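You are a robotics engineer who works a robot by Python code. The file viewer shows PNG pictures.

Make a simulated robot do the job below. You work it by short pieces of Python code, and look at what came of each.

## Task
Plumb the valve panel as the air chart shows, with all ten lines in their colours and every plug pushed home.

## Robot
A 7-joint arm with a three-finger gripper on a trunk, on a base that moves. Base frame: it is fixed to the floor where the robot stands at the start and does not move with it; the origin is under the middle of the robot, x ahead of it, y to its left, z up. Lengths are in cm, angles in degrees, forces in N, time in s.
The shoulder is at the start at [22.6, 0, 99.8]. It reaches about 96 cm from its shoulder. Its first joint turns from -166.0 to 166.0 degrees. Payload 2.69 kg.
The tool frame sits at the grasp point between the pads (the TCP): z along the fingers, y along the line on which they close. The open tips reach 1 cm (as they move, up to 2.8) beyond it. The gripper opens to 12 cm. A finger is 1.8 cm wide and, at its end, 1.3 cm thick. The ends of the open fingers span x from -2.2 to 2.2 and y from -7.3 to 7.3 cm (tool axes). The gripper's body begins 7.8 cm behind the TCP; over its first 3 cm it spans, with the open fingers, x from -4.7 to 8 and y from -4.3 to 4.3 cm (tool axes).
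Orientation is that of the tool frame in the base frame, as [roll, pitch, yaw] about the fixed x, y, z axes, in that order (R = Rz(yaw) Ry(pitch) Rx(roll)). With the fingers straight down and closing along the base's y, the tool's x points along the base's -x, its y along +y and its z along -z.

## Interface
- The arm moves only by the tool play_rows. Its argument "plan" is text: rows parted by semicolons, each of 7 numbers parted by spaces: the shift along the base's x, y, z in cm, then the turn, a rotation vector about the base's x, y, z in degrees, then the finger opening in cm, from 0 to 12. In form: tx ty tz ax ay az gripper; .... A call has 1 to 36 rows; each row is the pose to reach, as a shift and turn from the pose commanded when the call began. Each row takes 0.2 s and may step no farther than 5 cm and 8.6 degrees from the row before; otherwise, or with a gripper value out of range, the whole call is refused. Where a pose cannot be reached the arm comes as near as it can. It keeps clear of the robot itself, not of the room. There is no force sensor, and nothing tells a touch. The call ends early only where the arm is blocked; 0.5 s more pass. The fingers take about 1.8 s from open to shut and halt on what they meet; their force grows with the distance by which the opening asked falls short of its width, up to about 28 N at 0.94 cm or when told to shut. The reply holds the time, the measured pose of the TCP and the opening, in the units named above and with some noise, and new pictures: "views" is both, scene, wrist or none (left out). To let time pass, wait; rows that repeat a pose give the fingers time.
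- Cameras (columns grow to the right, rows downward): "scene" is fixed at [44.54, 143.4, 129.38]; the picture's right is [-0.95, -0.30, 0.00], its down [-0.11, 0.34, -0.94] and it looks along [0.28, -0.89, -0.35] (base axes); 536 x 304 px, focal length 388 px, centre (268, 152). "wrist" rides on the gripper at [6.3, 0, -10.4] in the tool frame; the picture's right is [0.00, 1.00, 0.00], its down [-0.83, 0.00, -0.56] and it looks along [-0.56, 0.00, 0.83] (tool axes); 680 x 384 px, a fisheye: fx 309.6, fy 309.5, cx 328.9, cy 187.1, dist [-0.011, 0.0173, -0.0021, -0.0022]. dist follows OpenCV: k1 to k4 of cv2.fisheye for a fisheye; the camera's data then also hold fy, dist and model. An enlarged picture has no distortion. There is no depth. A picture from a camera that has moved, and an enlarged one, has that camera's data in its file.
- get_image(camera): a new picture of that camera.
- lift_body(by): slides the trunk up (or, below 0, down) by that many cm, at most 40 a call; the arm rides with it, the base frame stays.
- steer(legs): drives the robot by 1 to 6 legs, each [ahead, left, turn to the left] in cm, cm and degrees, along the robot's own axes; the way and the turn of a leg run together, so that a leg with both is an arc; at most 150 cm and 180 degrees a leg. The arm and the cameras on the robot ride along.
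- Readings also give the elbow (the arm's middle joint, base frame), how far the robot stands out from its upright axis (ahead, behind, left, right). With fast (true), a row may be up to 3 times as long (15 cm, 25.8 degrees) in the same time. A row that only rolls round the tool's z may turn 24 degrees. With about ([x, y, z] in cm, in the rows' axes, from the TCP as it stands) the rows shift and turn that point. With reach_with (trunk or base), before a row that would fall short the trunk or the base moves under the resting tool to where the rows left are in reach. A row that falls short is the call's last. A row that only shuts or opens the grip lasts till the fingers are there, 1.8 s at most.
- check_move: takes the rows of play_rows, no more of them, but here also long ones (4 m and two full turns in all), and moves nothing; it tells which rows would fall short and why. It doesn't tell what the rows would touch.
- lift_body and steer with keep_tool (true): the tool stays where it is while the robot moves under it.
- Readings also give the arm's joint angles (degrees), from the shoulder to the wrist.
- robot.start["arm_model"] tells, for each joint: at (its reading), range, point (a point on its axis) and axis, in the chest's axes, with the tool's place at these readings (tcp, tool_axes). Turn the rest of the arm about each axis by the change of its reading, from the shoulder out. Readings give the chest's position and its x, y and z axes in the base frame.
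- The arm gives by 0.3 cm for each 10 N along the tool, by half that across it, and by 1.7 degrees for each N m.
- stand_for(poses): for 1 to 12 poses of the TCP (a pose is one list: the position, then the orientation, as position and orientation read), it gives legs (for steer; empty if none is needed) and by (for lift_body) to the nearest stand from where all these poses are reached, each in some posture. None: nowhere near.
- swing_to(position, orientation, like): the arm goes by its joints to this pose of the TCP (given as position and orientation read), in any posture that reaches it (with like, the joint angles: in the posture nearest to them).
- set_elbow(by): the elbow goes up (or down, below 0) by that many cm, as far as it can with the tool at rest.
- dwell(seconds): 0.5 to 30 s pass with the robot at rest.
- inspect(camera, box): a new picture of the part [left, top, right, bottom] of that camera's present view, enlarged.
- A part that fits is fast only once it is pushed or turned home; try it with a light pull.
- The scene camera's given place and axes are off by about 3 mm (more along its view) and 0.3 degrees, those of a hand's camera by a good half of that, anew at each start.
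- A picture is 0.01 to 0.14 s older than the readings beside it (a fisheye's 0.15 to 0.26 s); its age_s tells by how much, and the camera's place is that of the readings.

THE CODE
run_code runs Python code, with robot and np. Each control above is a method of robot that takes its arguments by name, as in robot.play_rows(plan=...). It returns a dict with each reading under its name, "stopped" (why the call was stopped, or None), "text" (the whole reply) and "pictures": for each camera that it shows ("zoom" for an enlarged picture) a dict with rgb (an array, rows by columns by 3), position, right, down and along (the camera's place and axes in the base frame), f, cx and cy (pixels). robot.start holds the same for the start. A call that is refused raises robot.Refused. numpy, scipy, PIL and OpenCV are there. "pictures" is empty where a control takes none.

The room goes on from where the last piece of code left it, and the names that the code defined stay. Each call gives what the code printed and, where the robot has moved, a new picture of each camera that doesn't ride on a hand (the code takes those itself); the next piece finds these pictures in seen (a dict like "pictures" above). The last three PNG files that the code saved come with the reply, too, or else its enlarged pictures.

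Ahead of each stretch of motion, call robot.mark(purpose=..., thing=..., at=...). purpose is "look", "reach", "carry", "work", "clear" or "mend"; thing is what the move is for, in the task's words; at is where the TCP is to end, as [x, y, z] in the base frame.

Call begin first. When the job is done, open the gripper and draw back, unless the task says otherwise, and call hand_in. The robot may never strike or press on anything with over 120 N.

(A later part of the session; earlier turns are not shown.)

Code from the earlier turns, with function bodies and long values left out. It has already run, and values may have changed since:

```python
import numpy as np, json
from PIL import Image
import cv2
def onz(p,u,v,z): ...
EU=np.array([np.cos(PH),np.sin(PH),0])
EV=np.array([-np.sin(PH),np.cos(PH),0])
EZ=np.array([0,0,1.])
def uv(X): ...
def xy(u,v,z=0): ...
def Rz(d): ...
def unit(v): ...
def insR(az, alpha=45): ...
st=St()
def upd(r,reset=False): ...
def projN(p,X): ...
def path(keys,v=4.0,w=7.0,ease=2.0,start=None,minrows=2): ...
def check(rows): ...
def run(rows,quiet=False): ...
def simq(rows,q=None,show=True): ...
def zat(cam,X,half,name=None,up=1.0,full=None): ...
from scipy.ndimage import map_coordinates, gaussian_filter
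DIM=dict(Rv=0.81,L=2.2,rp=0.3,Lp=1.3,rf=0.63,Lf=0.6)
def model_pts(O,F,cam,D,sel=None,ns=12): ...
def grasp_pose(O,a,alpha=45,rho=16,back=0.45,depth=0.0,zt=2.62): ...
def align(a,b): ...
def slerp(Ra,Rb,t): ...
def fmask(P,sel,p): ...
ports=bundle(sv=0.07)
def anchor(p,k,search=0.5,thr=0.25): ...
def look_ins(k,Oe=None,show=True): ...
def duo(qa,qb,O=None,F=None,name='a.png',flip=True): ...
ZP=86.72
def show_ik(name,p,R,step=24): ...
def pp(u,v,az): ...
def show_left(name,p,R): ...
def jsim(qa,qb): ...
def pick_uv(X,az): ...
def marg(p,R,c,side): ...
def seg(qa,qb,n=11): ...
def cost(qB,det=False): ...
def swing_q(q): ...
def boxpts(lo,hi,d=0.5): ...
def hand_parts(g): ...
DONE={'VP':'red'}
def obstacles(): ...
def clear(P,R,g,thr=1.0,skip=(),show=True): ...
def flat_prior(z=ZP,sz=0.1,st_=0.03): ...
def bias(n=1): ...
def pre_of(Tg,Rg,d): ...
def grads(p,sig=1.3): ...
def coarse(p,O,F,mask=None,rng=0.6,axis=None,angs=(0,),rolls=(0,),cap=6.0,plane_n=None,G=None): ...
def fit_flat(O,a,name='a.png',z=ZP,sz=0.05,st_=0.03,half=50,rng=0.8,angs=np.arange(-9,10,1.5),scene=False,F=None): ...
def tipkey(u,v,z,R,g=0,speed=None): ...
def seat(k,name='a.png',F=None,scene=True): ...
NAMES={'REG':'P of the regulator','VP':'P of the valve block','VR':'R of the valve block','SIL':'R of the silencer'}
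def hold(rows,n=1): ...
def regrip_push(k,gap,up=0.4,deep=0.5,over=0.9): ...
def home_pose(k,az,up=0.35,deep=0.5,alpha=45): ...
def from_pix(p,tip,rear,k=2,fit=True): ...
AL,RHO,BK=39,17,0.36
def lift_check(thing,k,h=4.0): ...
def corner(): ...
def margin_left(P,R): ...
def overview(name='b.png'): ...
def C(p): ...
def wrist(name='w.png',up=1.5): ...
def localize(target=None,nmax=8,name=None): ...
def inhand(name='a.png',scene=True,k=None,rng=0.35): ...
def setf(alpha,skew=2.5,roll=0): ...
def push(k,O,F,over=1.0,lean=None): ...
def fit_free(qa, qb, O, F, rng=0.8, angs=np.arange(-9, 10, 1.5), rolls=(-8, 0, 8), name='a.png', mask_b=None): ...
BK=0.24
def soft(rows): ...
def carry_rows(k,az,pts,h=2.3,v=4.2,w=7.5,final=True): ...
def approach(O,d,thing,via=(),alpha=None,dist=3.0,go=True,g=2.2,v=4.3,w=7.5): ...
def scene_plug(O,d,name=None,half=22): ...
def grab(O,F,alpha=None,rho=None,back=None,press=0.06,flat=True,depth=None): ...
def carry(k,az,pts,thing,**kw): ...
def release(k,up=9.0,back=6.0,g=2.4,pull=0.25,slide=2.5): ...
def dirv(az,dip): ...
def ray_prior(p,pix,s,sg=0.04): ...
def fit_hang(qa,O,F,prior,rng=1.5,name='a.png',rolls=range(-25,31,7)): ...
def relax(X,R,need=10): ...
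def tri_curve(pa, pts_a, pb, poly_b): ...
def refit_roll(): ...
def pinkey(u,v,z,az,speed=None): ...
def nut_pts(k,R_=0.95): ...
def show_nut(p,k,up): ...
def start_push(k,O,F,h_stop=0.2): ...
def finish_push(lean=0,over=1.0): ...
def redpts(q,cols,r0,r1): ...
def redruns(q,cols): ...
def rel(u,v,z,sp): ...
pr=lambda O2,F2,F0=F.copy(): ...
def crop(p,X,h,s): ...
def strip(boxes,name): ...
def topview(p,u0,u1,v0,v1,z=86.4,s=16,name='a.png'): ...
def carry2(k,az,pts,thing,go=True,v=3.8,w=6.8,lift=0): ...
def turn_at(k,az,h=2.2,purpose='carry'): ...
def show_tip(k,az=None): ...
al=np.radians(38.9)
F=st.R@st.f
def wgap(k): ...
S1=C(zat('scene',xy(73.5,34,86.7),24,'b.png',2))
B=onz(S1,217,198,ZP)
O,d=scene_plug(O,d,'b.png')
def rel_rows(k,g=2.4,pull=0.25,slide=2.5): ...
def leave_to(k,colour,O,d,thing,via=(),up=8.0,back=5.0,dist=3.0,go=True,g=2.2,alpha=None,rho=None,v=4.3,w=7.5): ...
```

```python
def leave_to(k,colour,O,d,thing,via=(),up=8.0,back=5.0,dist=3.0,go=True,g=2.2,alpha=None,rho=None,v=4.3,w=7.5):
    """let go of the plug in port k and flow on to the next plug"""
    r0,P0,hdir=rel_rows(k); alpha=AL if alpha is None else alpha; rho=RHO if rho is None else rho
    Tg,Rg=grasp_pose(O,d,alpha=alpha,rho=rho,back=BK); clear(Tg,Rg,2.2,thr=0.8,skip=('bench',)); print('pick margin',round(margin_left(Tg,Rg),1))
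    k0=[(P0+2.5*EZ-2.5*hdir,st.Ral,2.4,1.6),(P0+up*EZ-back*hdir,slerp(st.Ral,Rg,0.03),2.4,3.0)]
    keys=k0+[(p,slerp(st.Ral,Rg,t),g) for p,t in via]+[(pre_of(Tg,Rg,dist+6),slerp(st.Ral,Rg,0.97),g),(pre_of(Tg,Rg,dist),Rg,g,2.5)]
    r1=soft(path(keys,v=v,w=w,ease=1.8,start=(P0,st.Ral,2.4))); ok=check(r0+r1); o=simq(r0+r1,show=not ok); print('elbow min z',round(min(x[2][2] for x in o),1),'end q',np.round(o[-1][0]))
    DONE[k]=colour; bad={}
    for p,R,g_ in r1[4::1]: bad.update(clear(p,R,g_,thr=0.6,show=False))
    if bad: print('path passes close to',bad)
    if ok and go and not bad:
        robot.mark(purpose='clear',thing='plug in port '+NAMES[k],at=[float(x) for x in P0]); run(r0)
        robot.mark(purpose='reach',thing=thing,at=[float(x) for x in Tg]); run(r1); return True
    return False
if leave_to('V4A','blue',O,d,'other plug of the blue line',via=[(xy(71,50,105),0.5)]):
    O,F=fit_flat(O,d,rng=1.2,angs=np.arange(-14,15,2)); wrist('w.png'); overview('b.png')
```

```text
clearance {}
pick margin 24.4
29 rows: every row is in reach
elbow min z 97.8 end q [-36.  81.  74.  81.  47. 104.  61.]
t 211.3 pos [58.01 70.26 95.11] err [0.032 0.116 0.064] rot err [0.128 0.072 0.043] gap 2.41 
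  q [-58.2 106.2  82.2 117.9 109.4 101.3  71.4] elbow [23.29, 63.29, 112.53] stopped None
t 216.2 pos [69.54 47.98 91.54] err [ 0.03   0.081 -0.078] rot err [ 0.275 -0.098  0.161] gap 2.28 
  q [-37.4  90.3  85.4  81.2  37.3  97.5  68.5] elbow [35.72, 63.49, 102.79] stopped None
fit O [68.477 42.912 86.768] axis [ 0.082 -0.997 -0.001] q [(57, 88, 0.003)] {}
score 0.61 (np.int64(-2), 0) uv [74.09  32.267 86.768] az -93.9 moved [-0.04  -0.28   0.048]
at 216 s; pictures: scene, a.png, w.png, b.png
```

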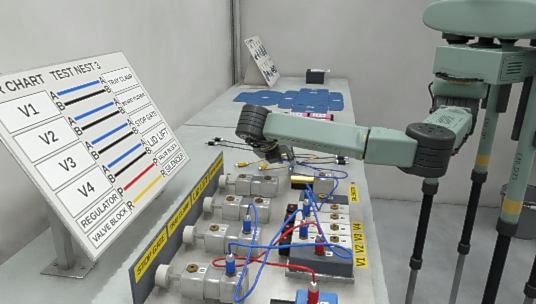

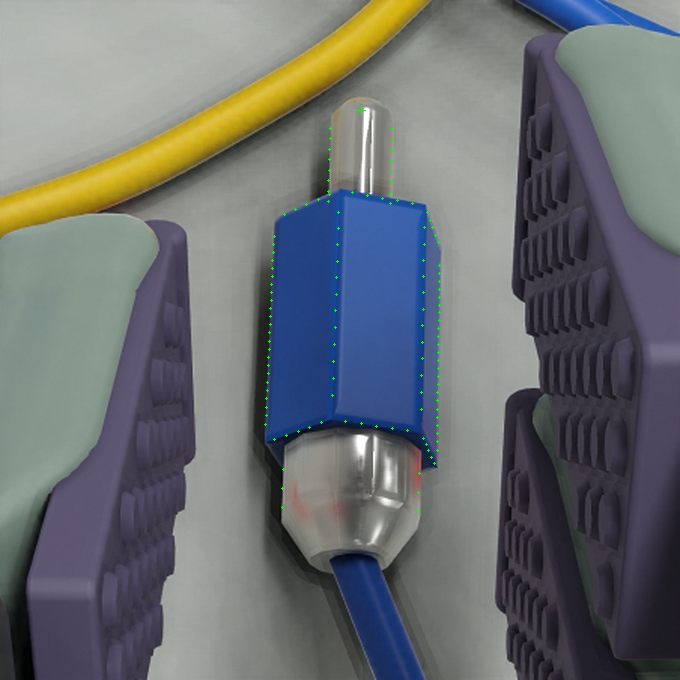

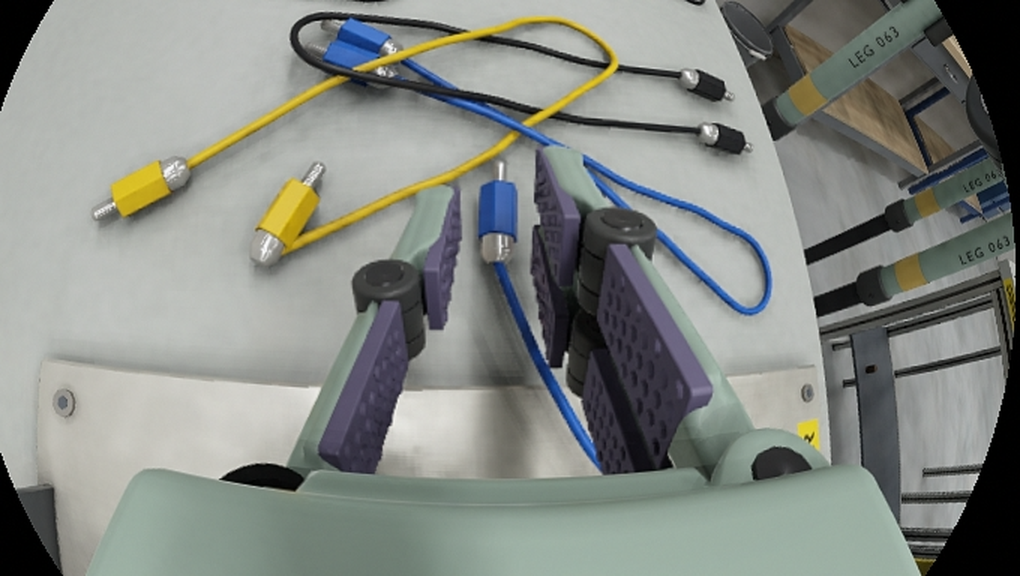

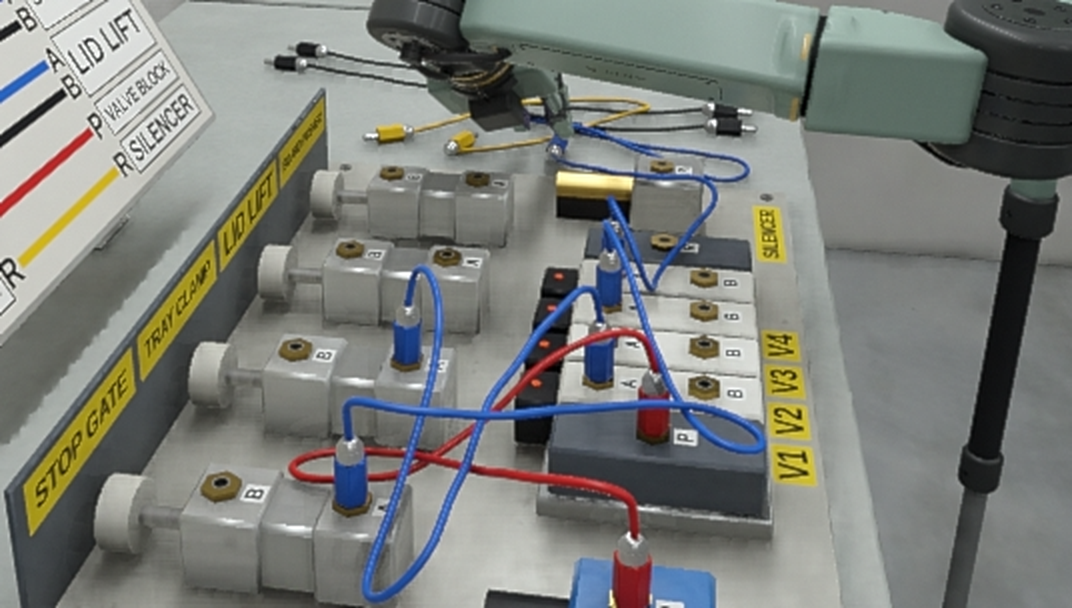

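```python
Wf=wrist(None); HW=C(Wf); H1=C(zat('wrist',xy(77,25,86.8),105,'b.png',1.5,Wf)); H2=C(zat('wrist',xy(84,31,86.8),100,None,1,Wf))
print(grab(O,F))
```

```text
clearance {}
to [68.893 46.387 89.005] depth -0.04 bias [ 0.072 -0.037 -0.031]
t 218.4 pos [68.83 46.47 89.15] err [0.01  0.046 0.115] rot err [-0.021  0.056 -0.404] gap 1.42 
  q [-37.9  88.2  86.8  84.4  39.1  96.   69.2] elbow [35.17, 63.67, 101.58] stopped None
wrist score 0.63 (np.float64(0.0), 0)
in tool: front [0.368 0.177 4.079] alpha 39.7 skew 2.6 roll 30.7
in tool: front [0.368 0.177 4.079] alpha 39.7 skew 2.6 roll 30.7
leading fingertip below the hex face by 0.28
True
at 218 s; pictures: scene, b.png, a.png
```

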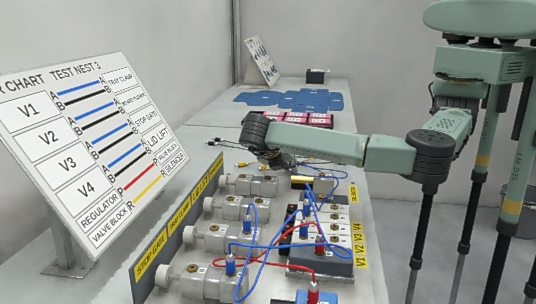

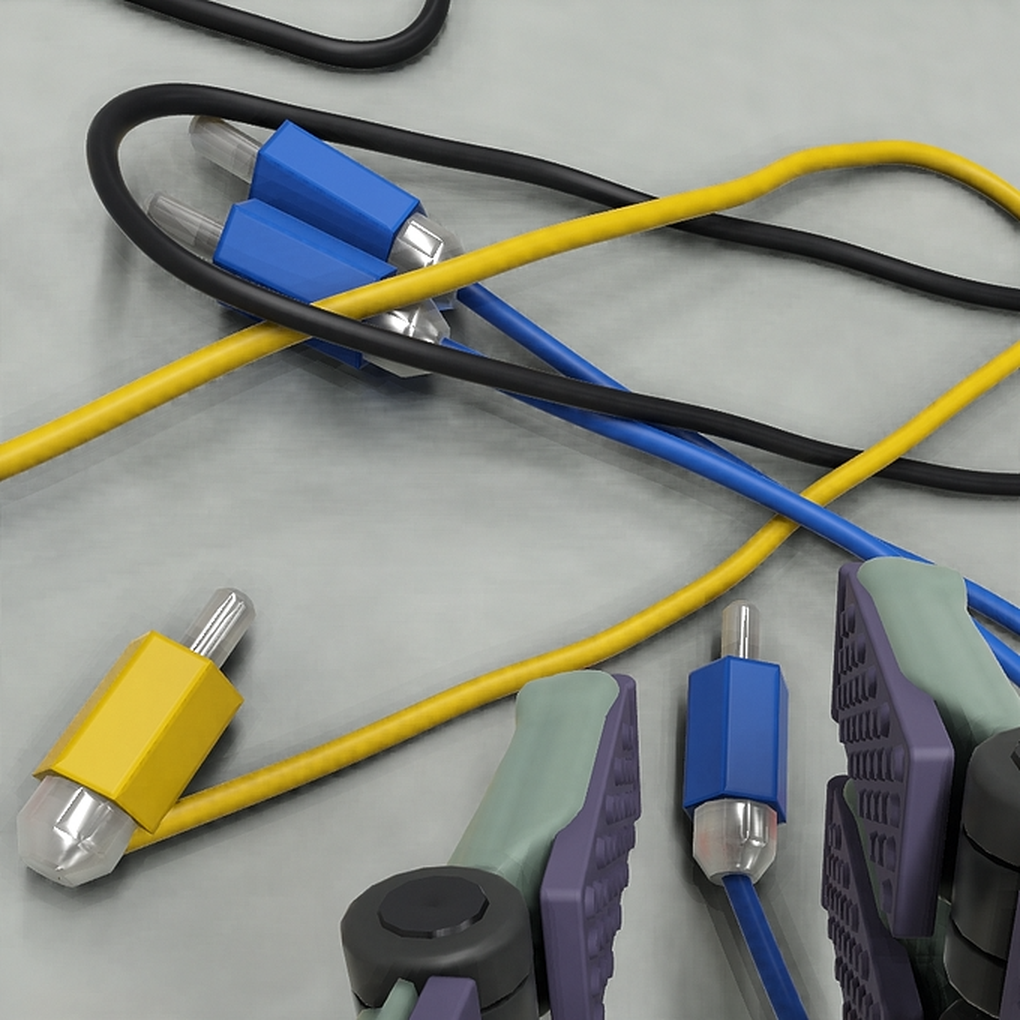

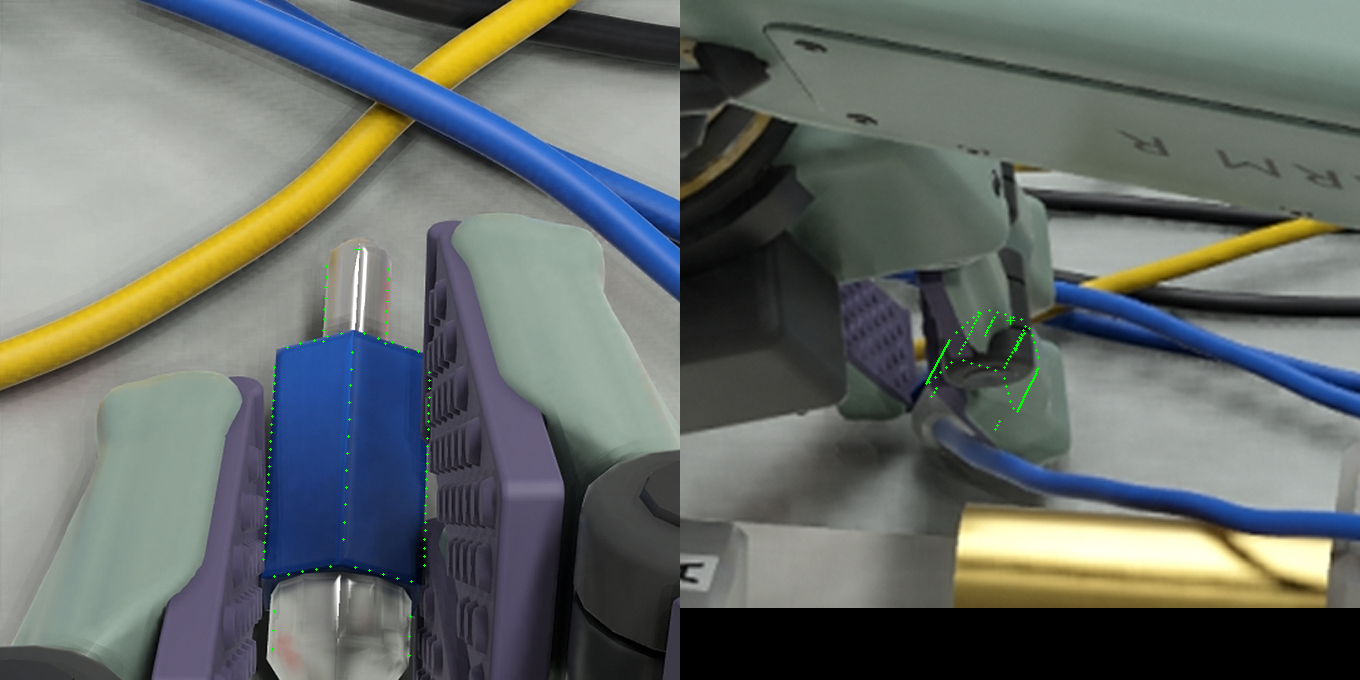

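```python
if carry2('LLA',88,[(75,38,102,0.25),(76,52,115,0.65),(77.5,66,114,0.97),(78.3,64.5,101,1.0)],'blue line',lift=3):
    O,F=inhand(k='LLA'); corner(); overview('b.png'); wrist('w.png')
```

```text
32 rows: every row is in reach
elbow min z 101.8 end q [-40. 120.  98.  97.  99.  90.  69.]
clearance {'finger/LL': 0.25, 'finger/nutLLA': 0.73}
t 225.0 pos [68.34 71.88 97.06] err [ 0.051  0.116 -0.049] rot err [ 0.278  0.003 -0.04 ] gap 1.42 
  q [-40.7 106.8  86.   97.3 111.6 102.8  72.9] elbow [33.64, 62.75, 113.09] stopped None
localize {'LLA': np.float64(0.002), 'LLB': np.float64(0.002), 'VR': np.float64(0.007), 'V4B': np.float64(0.004), 'V3B': np.float64(1.025), 'V2A': np.float64(0.017), 'V2B': np.float64(0.413), 'TCB': np.float64(0.021)} 
  shift uv [ 0.102  0.114 -0.1  ] in cam [-0.093 -0.068  0.141] turn [0.08  0.115 0.115]
wrist score 0.66 (np.float64(0.0), 0)
in tool: front [0.371 0.169 4.086] alpha 40.2 skew 2.5 roll 30.4
wrist only: tip-hole [0.157 0.204 0.941]
scene score 0.64 slide -0.03 tip -2.0 weight 61.5
fit O [68.118 74.248 93.696] axis [ 0.005 -0.003 -1.   ] q [(46, 72, 0.003), (40, 88, 0.008)] {}
in tool: front [0.393 0.169 4.035] alpha 40.1 skew 2.5 roll 30.4
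tip-hole [0.155 0.157 0.966] tilt [ 0.244 -0.221]
leading fingertip below the hex face by 0.32
at 225 s; pictures: scene, a.png, b.png, w.png
```

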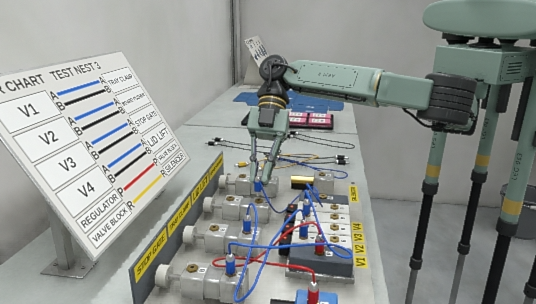

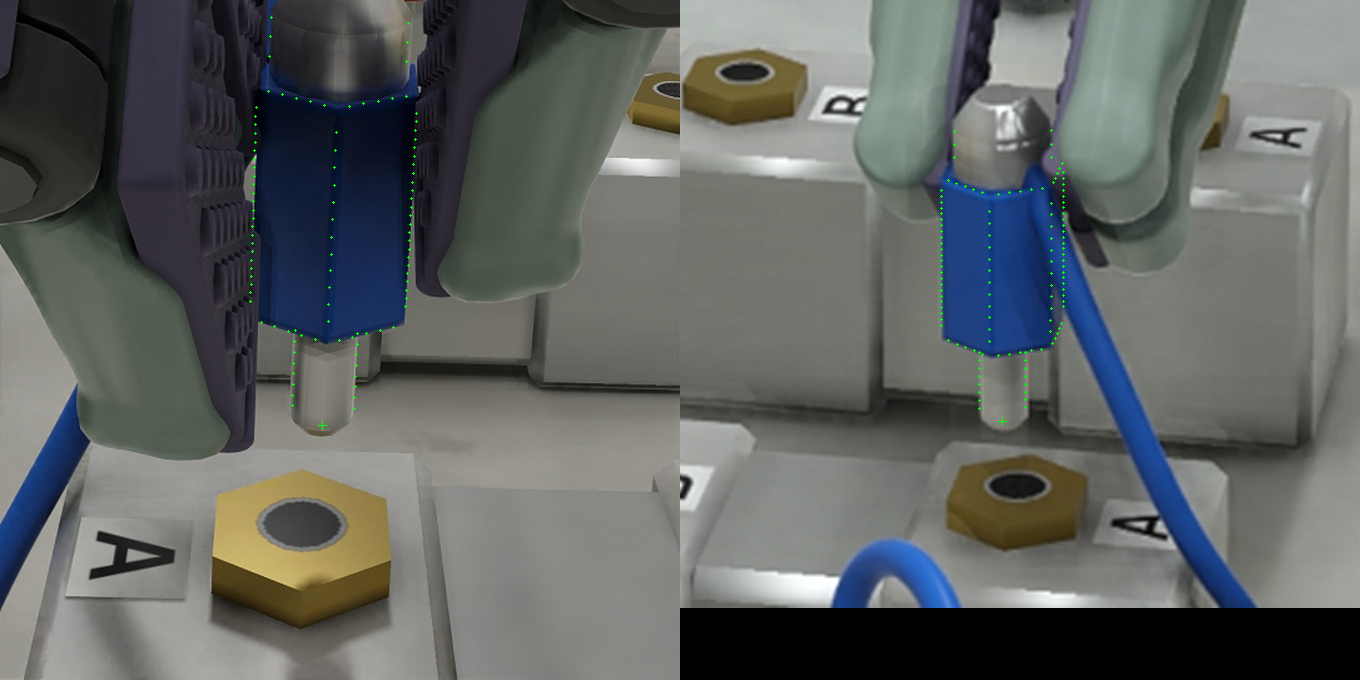

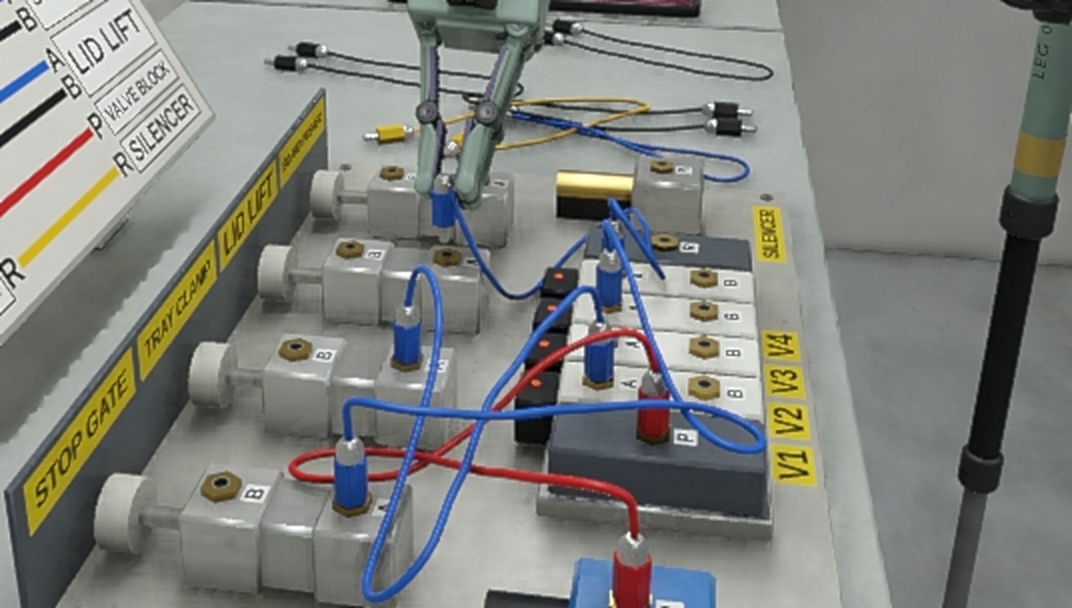

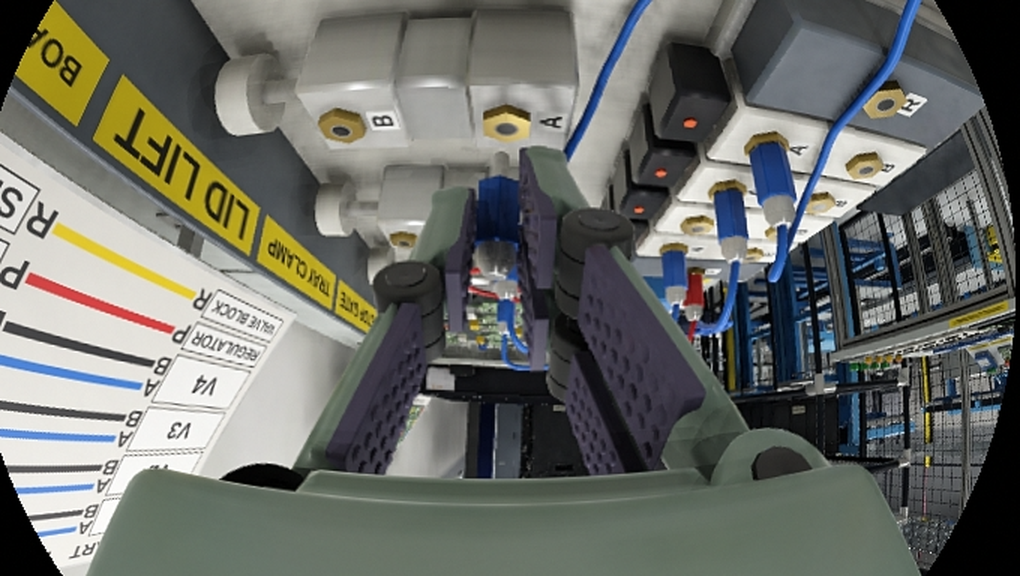

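```python
push('LLA',O,F); seat('LLA'); print(st.gap)
```

```text
leading fingertip below the hex face by 0.32
t 227.9 pos [68.18 71.54 94.69] err [ 0.002 -0.079  0.816] rot err [ 1.437 -0.461 -0.094] gap 1.42 
  q [-40.8 104.5  87.4  99.1 113.9 102.4  70.8] elbow [33.86, 63.1, 111.62] stopped None
front by hand [ 0.01  -0.209  0.048]
scene gap 0.05 score 0.64 roll 0
1.42
at 228 s; pictures: scene, a.png
```

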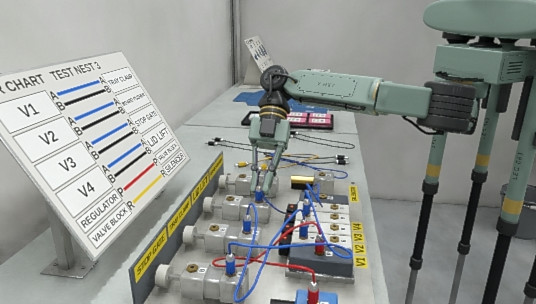

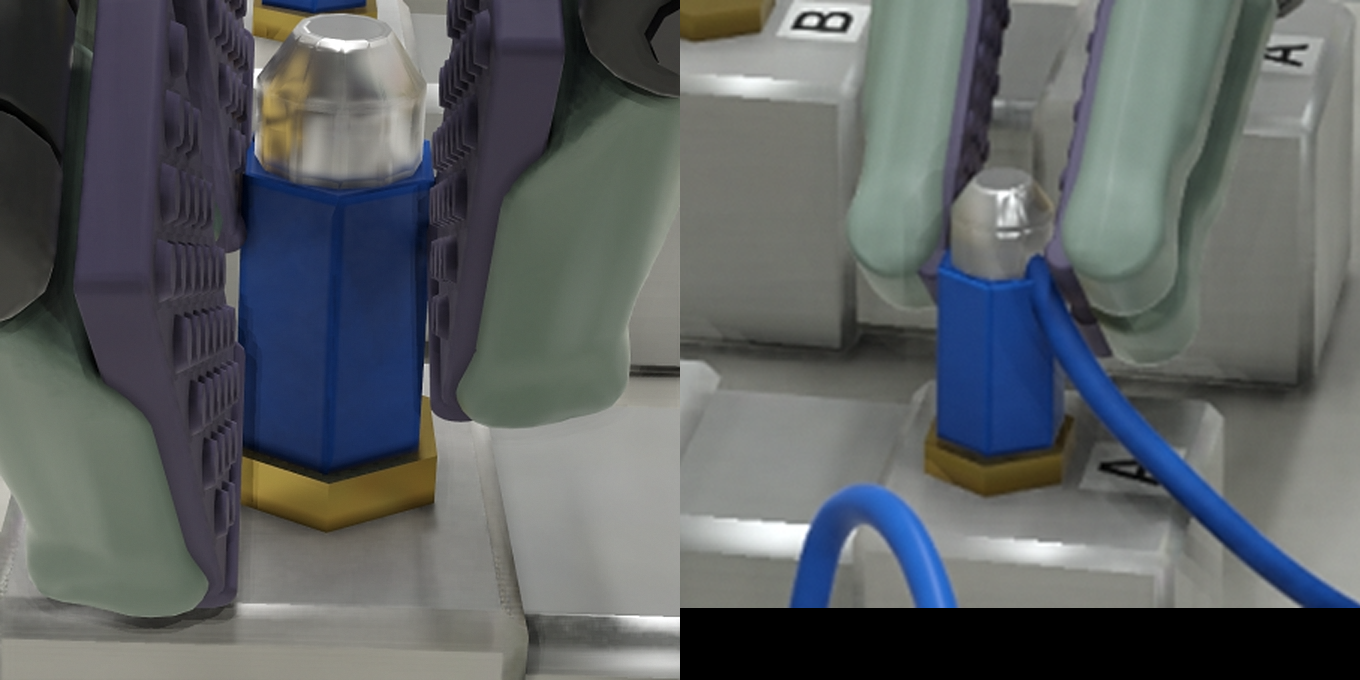

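```python
def seat_zoom(ks,name='a.png',half=11,s=2):
    ims=[]
    for k in ks:
        q=C(zat('scene',ports[k]+0.3*EZ,half)); c=projN(q,ports[k]+0.25*EZ); sc=q['f']/np.linalg.norm(ports[k]-q['position']); z=170/sc
        M=np.array([[z,0,225-z*c[0]],[0,z,170-z*c[1]]]); im=cv2.warpAffine(q['rgb'],M,(450,340),flags=cv2.INTER_CUBIC); cv2.putText(im,k,(4,18),0,0.6,(255,0,255),2); ims.append(im)
    n=min(3,len(ims))
    while len(ims)%n: ims.append(np.zeros_like(ims[0]))
    Image.fromarray(np.vstack([np.hstack(ims[i:i+n]) for i in range(0,len(ims),n)])).save(name)
seat_zoom(['LLA','TCA','SGA'])
Wf=wrist(None); zat('wrist',ports['LLA']-0.7*EU-1*EV,32,'b.png',1,Wf);
```

```text
at 228 s; pictures: a.png, b.png
```

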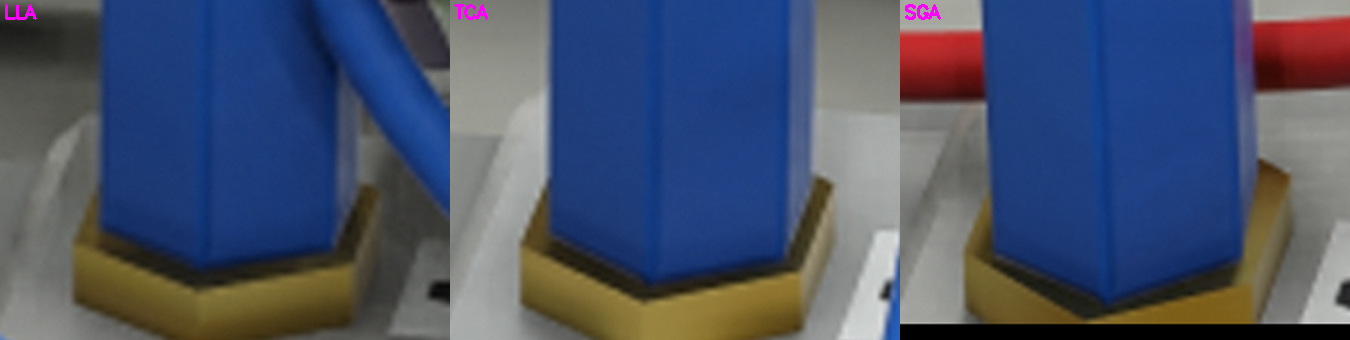

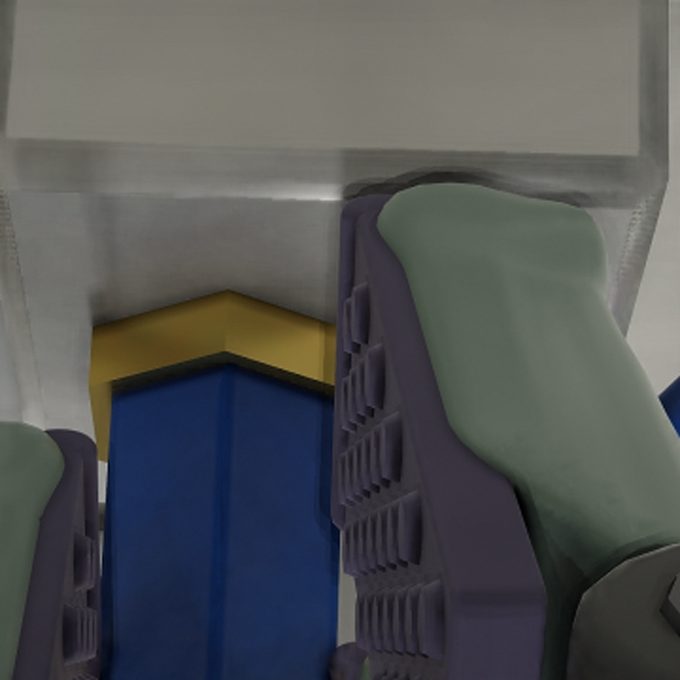

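```python
run(hold([(st.CP-0.15*EZ+0.05*EV,st.CR,0),(st.CP-0.32*EZ+0.1*EV,st.CR,0)],2)); seat('LLA',name='b.png'); seat_zoom(['LLA','TCA'])
```

```text
t 228.8 pos [68.17 71.57 94.7 ] err [ 0.007 -0.148  1.146] rot err [ 1.611 -0.276  0.133] gap 1.42 
  q [-40.6 104.5  87.8  99.  114.2 102.4  70.8] elbow [33.68, 62.97, 111.53] stopped None
front by hand [ 0.059 -0.135  0.001]
scene gap 0.03 score 0.65 roll 0
at 229 s; pictures: scene, b.png, a.png
```

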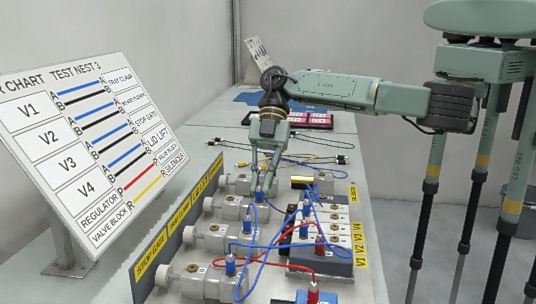

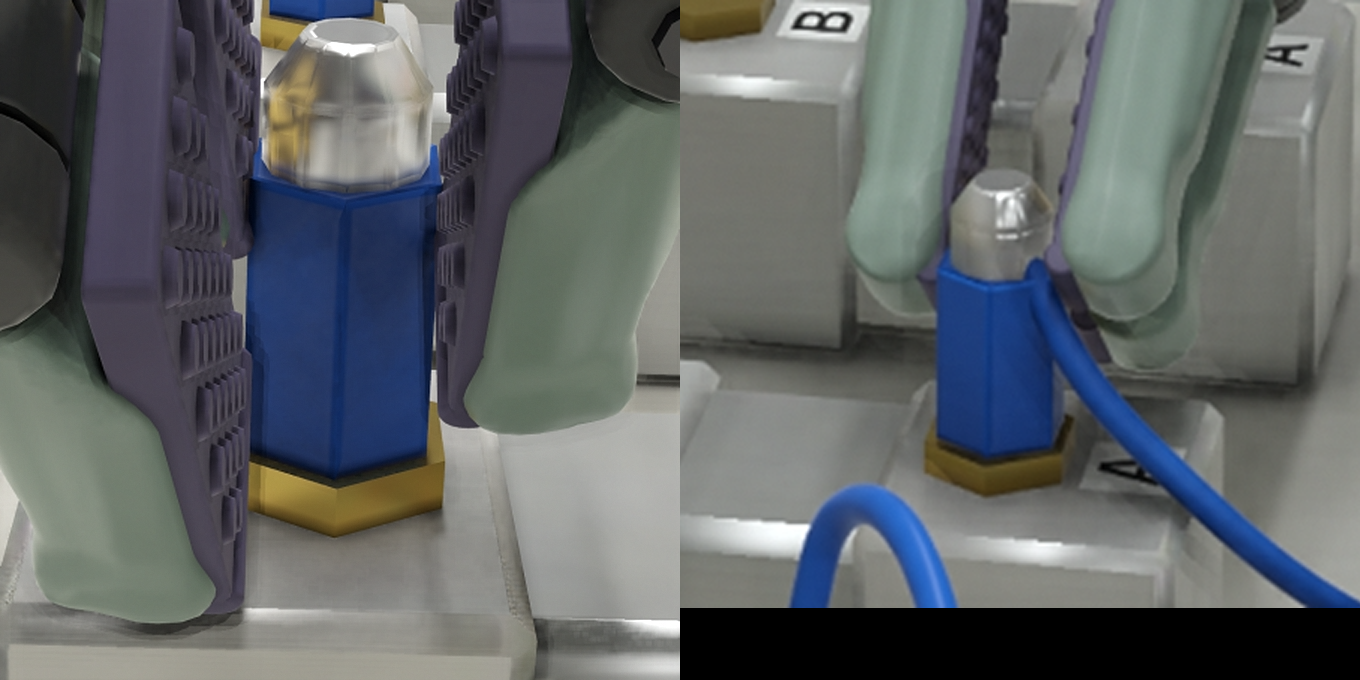

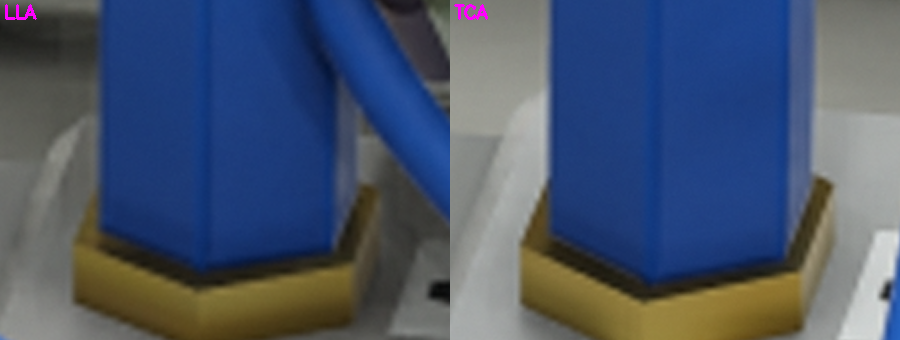

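```python
run(release('LLA',up=9,back=7)); DONE['LLA']='blue'
overview('b.png'); wrist('w.png'); seat_zoom(['LLA','TCA'])
```

```text
t 232.0 pos [ 68.71  64.49 104.09] err [ 0.058 -0.145 -0.034] rot err [-0.064  0.09  -0.158] gap 2.4 
  q [-36.6 111.9  78.8  98.7 103.6 112.1  69.4] elbow [35.6, 61.01, 117.03] stopped None
at 232 s; pictures: scene, b.png, w.png, a.png
```

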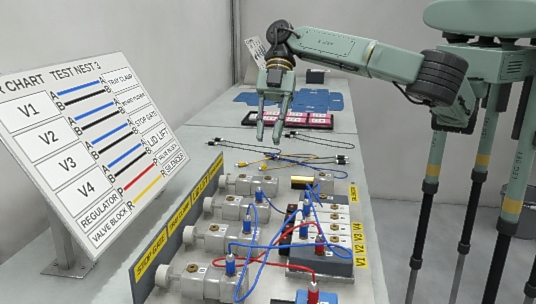

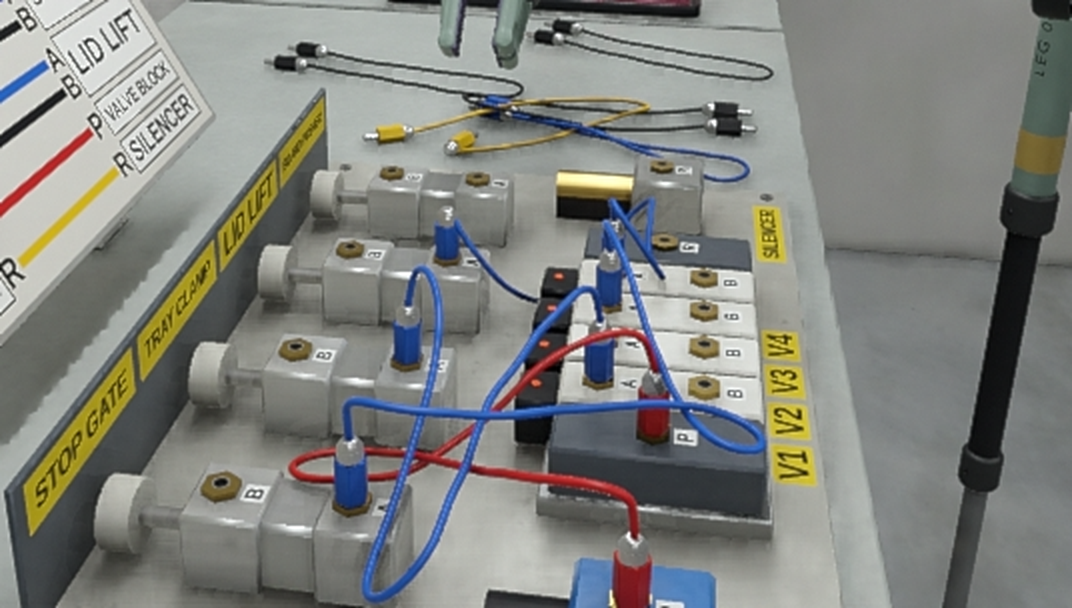

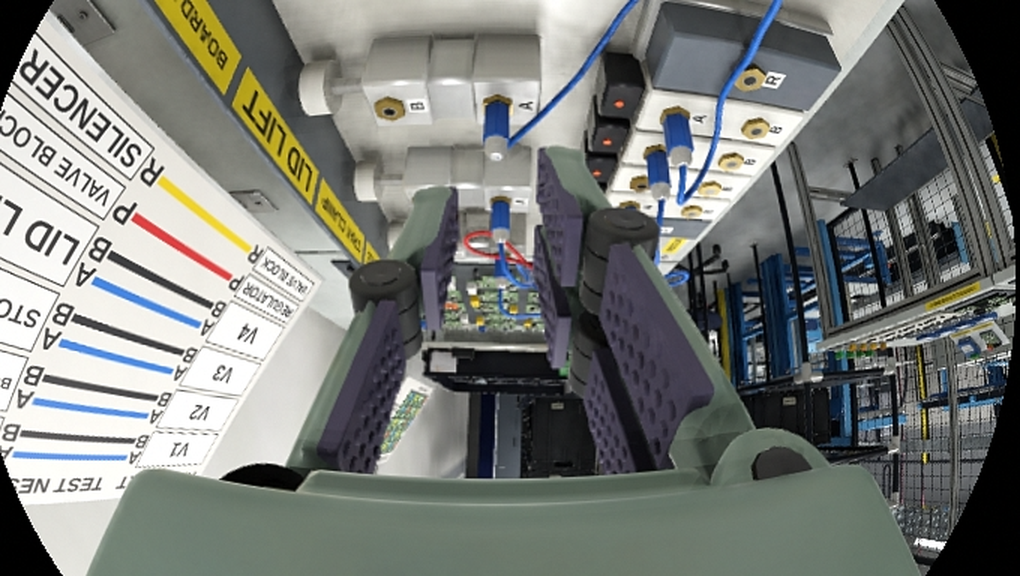

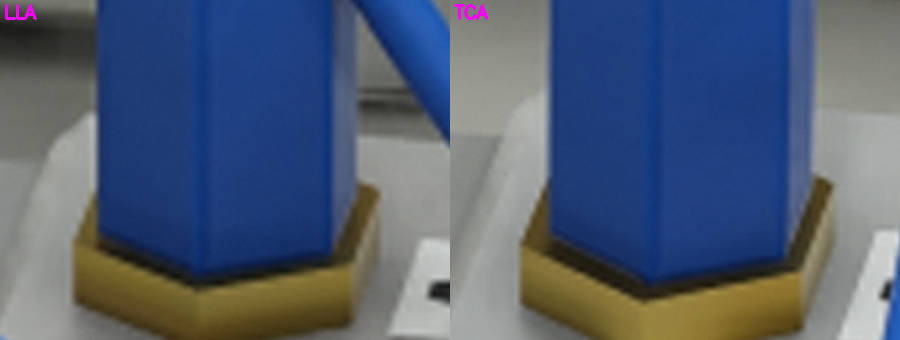

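```python
localize(None); Wf=wrist(None)
qa=C(zat('wrist',xy(74.5,62,91),75,'a.png',1,Wf)); qb=C(zat('scene',xy(74.5,63,91),30,'b.png',2))
def colour_runs(q,cols,kind='blue',axis=0,thr=45):
    im=q['rgb'].astype(float); im=im if axis==0 else im.transpose(1,0,2)
    m={'blue':im[...,2]-np.maximum(im[...,0],im[...,1]*0.8),'red':im[...,0]-np.maximum(im[...,1],im[...,2])}[kind]; out=[]
    for c in cols:
        d=np.diff(np.r_[0,m[:,c]>thr,0].astype(int))
        for a0,a1 in zip(np.where(d==1)[0],np.where(d==-1)[0]):
            if a1-a0>3: out.append(((c,(a0+a1-1)/2) if axis==0 else ((a0+a1-1)/2,c))+(int(a1-a0),))
    return out
print(colour_runs(qa,range(140,560,40))); print(colour_runs(qb,range(160,400,20)))
```

```text
localize {'VR': np.float64(0.817), 'LLB': np.float64(0.01), 'V4B': np.float64(0.019), 'V3B': np.float64(0.007), 'V2A': np.float64(0.94), 'V2B': np.float64(0.016)} 
  shift uv [-0.051  0.377 -0.399] in cam [ 0.08  -0.265  0.477] turn [ 0.057 -0.056  0.069]
[(140, np.float64(415.0), 83), (140, np.float64(653.5), 52), (180, np.float64(475.0), 15), (220, np.float64(434.5), 18), (260, np.float64(395.0), 19), (300, np.float64(349.5), 22), (340, np.float64(303.5), 24), (380, np.float64(247.0), 29), (420, np.float64(185.5), 30), (460, np.float64(123.0), 35), (500, np.float64(61.0), 31), (540, np.float64(12.5), 26), (540, np.float64(527.5), 80), (540, np.float64(661.5), 16)]
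[(160, np.float64(131.5), 28), (180, np.float64(157.0), 25), (200, np.float64(181.0), 23), (220, np.float64(204.5), 22), (240, np.float64(224.0), 19), (260, np.float64(239.5), 16), (280, np.float64(250.5), 14), (300, np.float64(258.0), 7), (320, np.float64(265.5), 6), (380, np.float64(300.0), 7)]
at 232 s; pictures: a.png, b.png
```

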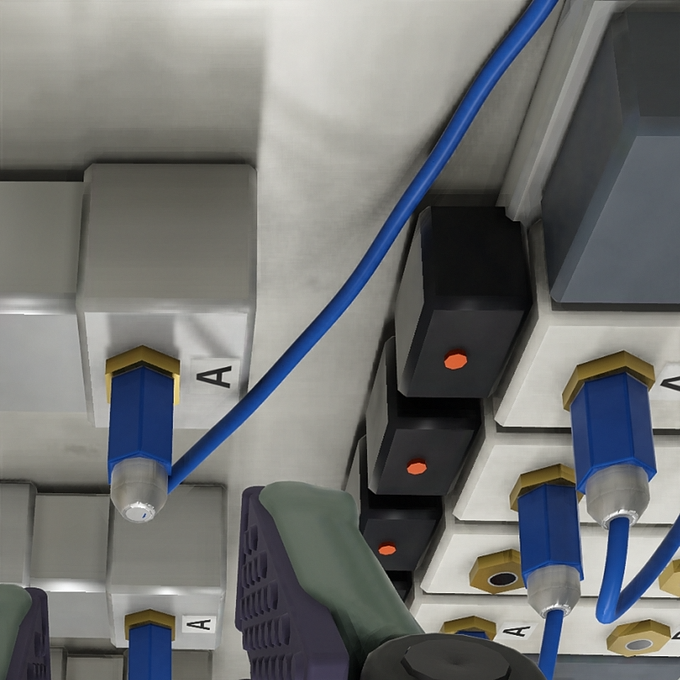

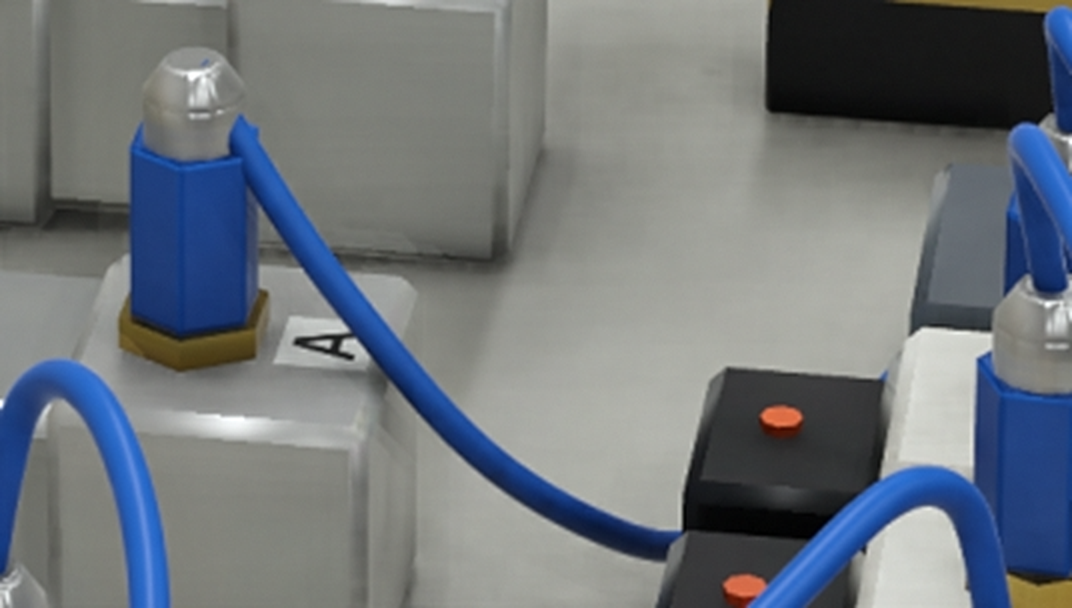

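```python
tri_curve(qa,[(180,475),(220,434.5),(260,395),(300,349.5),(340,303.5),(380,247),(420,185)],qb,[(122,65),(145,108),(160,131.5),(180,157),(200,181),(220,204.5),(240,224),(260,239.5),(280,250.5),(320,270),(345,273)])
def downR(az,tilt=0): return insR(az+8.55,tilt)
for az,t in ((0,0),(0,15),(20,15),(30,20)):
    R=downR(az,t); show_left('kink %d %d'%(az,t),xy(75.8,64,92)-2.3*R[:,2],R); show_left('   blue',xy(63,36.5,86.3)-2.5*R[:,2],R)
topview(HW,54,92,14,42,z=86.4,s=22,name='a.png');
```

```text
[77.318 63.495 93.401] 0.01
   [76.442 63.753 92.136] 0.0
   [75.54  63.782 91.028] 0.0
   [74.646 63.559 89.938] 0.0
   [73.786 63.056 89.081] 0.0
   [72.991 62.269 88.235] 0.0
   [72.378 61.211 87.604] 0.07
kink 0 0 [-60] [ -42  118  107   73   58   84 -171] 1 [ 41  55 120]
   blue [-105, -90, -75, -60] [-52  96  77 131  77  96 133] 15 [ 36  60 108]
kink 0 15 [-60] [ -55  120  103   87   56   66 -171] 0 [ 34  56 121]
   blue [-105, -90, -75, -60] [-58  81  71 143  92  99 132] 4 [32 60 99]
kink 20 15 [-120, -105, -90, -75, -60] [-55 100  80  90  86  86 157] 14 [ 34  60 110]
   blue [-105, -90, -75, -60] [-54  81  70 143  94 104 109] 3 [35 60 99]
kink 30 20 [-120, -105, -90, -75, -60] [-57  99  80  97  92  83 144] 24 [ 33  60 110]
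   blue [-105, -90, -75, -60] [-52  80  71 147 100 107  96] 0 [36 60 99]
at 232 s; pictures: a.png
```

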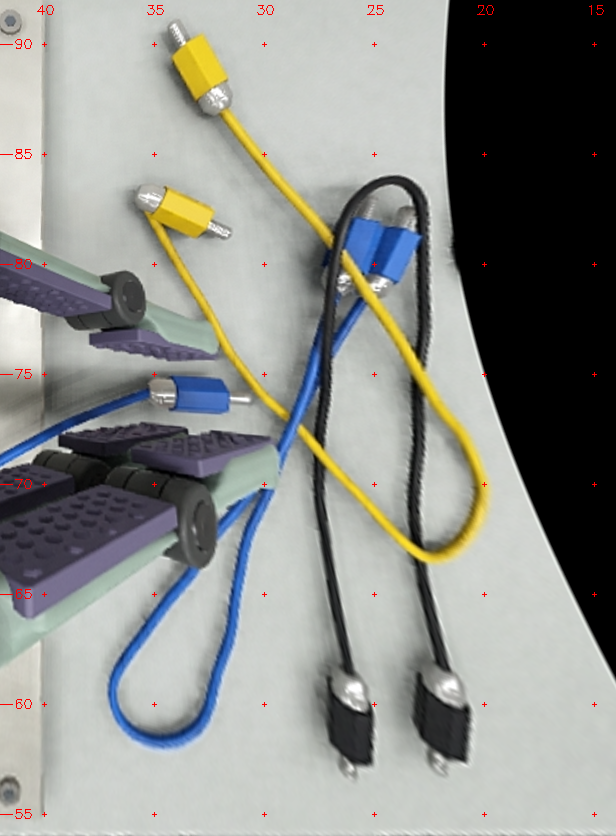

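```python
qb=C(zat('scene',xy(67.5,55,91),26,'b.png',2)); Wf=wrist(None); qa=C(zat('wrist',xy(66.5,58,91),80,'a.png',1,Wf))
for az,t in ((90,25),(90,15),(80,25),(70,25),(70,10)):
    R=downR(az,t); show_left('pinch %d %d'%(az,t),xy(66.3,54.5,91)-2.0*R[:,2],R); show_left('   top',xy(73,60,112)-2.0*R[:,2],R); show_left('   lay',xy(73.5,44,93)-2.0*R[:,2],R)
```

```text
pinch 90 25 [-90, -75, -60] [-56 110  85 120  92  97  61] 14 [ 33  58 116]
   top [-75] [-45 123  77  83  83 108  86] 0 [ 39  53 124]
   lay [-75, -60] [-36 111  85 112  87 103  49] 11 [ 45  55 117]
pinch 90 15 [-90, -75, -60] [-59 111  84 115  83  92  68] 13 [ 32  58 117]
   top none
   lay [-90, -75] [-40 112  84 109  80  97  55] 12 [ 42  56 117]
pinch 80 25 [-90, -75, -60] [-59 110  84 123  93  93  70] 13 [ 31  58 116]
   top [-90, -75] [-49 123  75  86  82 104  94] 0 [ 37  54 124]
   lay [-90, -75, -60] [-39 111  83 116  89 100  58] 12 [ 43  56 117]
pinch 70 25 [-105, -90, -75, -60] [-63 110  83 125  94  88  80] 13 [ 29  58 116]
   top [-90, -75] [-48 113  65  89  91 110 103] 4 [ 37  56 119]
   lay [-90, -75] [-42 111  82 119  91  96  67] 12 [ 41  56 117]
pinch 70 10 [-105, -90, -75, -60] [-61  99  76 114  86  99  90] 16 [ 31  60 110]
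   top [-90] [-45 116  69  74  79 113 109] 2 [ 39  55 120]
   lay [-90, -75] [-42 100  75 110  85 103  75] 12 [ 42  58 111]
at 232 s; pictures: b.png, a.png
```

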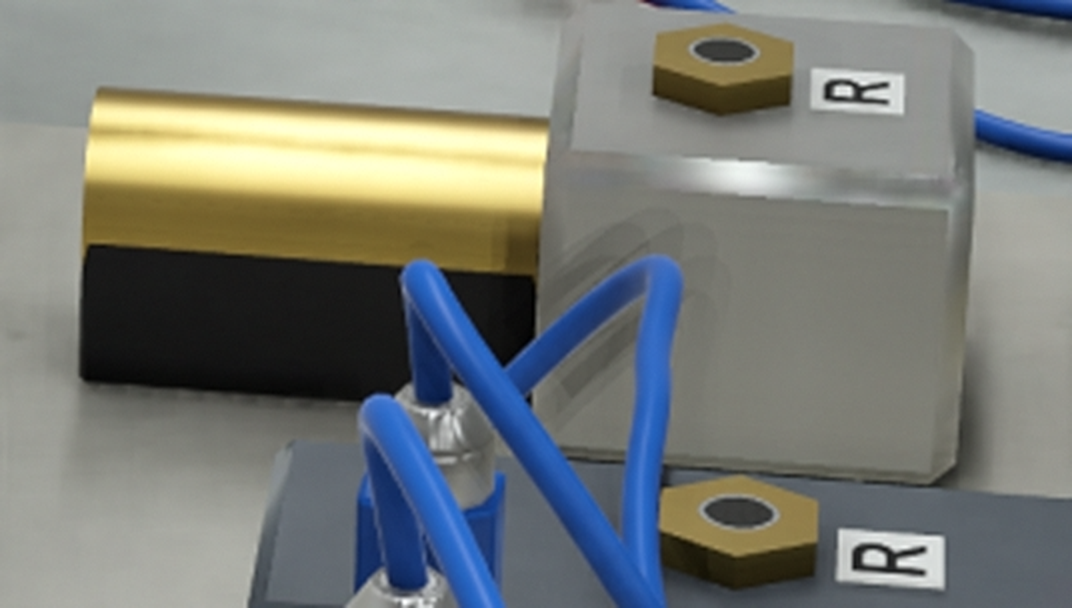

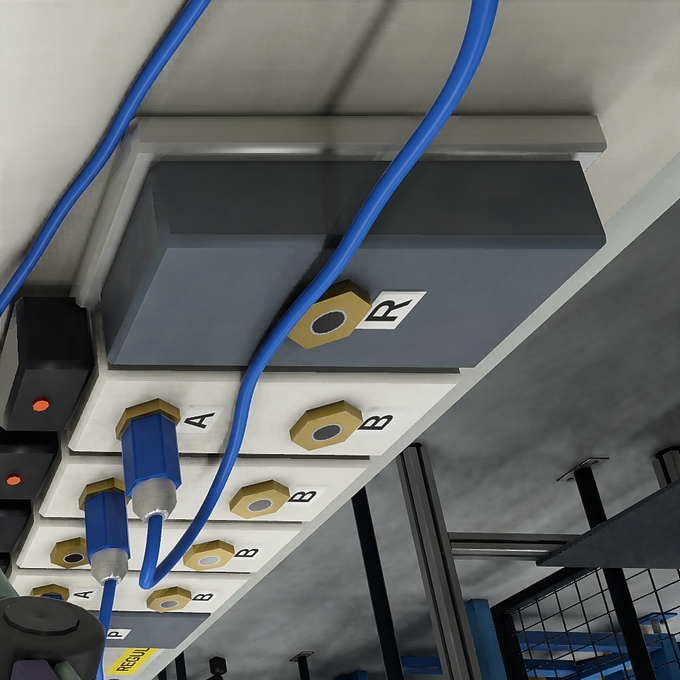

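```python
tri_curve(qa,[(335,265),(380,195),(430,128),(465,65),(484,5)],qb,[(321,295),(318,270),(320,240),(326,200),(331,160),(333,140),(330,133)])
```

```text
[65.893 56.955 91.667] 0.0
   [65.875 55.329 91.525] 0.0
   [65.851 53.888 91.579] 0.0
   [65.916 52.87  91.403] 0.01
   [65.867 52.285 90.767] 0.0
at 232 s; pictures: none, as the robot has not moved
```

```python
R=downR(85,30); X=xy(65.87,54.4,91.5); Tg=X-1.8*R[:,2]
keys=[(Tg-6*R[:,2]+xy(1.5,0,0),slerp(st.CR,R,0.85),2.4),(Tg-2.5*R[:,2],R,2.4,2.2),(Tg,R,2.4,1.2)]
rows=hold(path(keys,v=3.5,ease=1.8),1)
bad={}
for p,Rr,g_ in rows+[(Tg,R,0.4)]:
    for kk,vv in clear(p,Rr,g_,thr=0.9,show=False).items(): bad[kk]=min(vv,bad.get(kk,9))
print(bad); R2=downR(75,45); T2=xy(66.8,60,108.5)-1.8*R2[:,2]; print(margin_left(T2,R2))
if check(rows) and min(list(bad.values())+[1])>0.4:
    robot.mark(purpose='mend',thing='folded blue tube at LID LIFT A',at=[float(x) for x in Tg]); run(rows); upd(robot.dwell(seconds=0.5)) if False else None
    Wf=wrist('w.png'); zat('scene',X,26,'b.png',2)
```

```text
{'finger/block': 0.61}
6.593922978367573
11 rows: every row is in reach
t 234.6 pos [57.12 62.75 93.11] err [0.003 0.07  0.051] rot err [-0.11   0.167 -0.05 ] gap 2.4 
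  q [-57.  107.5  80.9 123.5  97.  101.8  64.1] elbow [23.62, 62.97, 113.72] stopped None
at 235 s; pictures: scene, w.png, b.png
```

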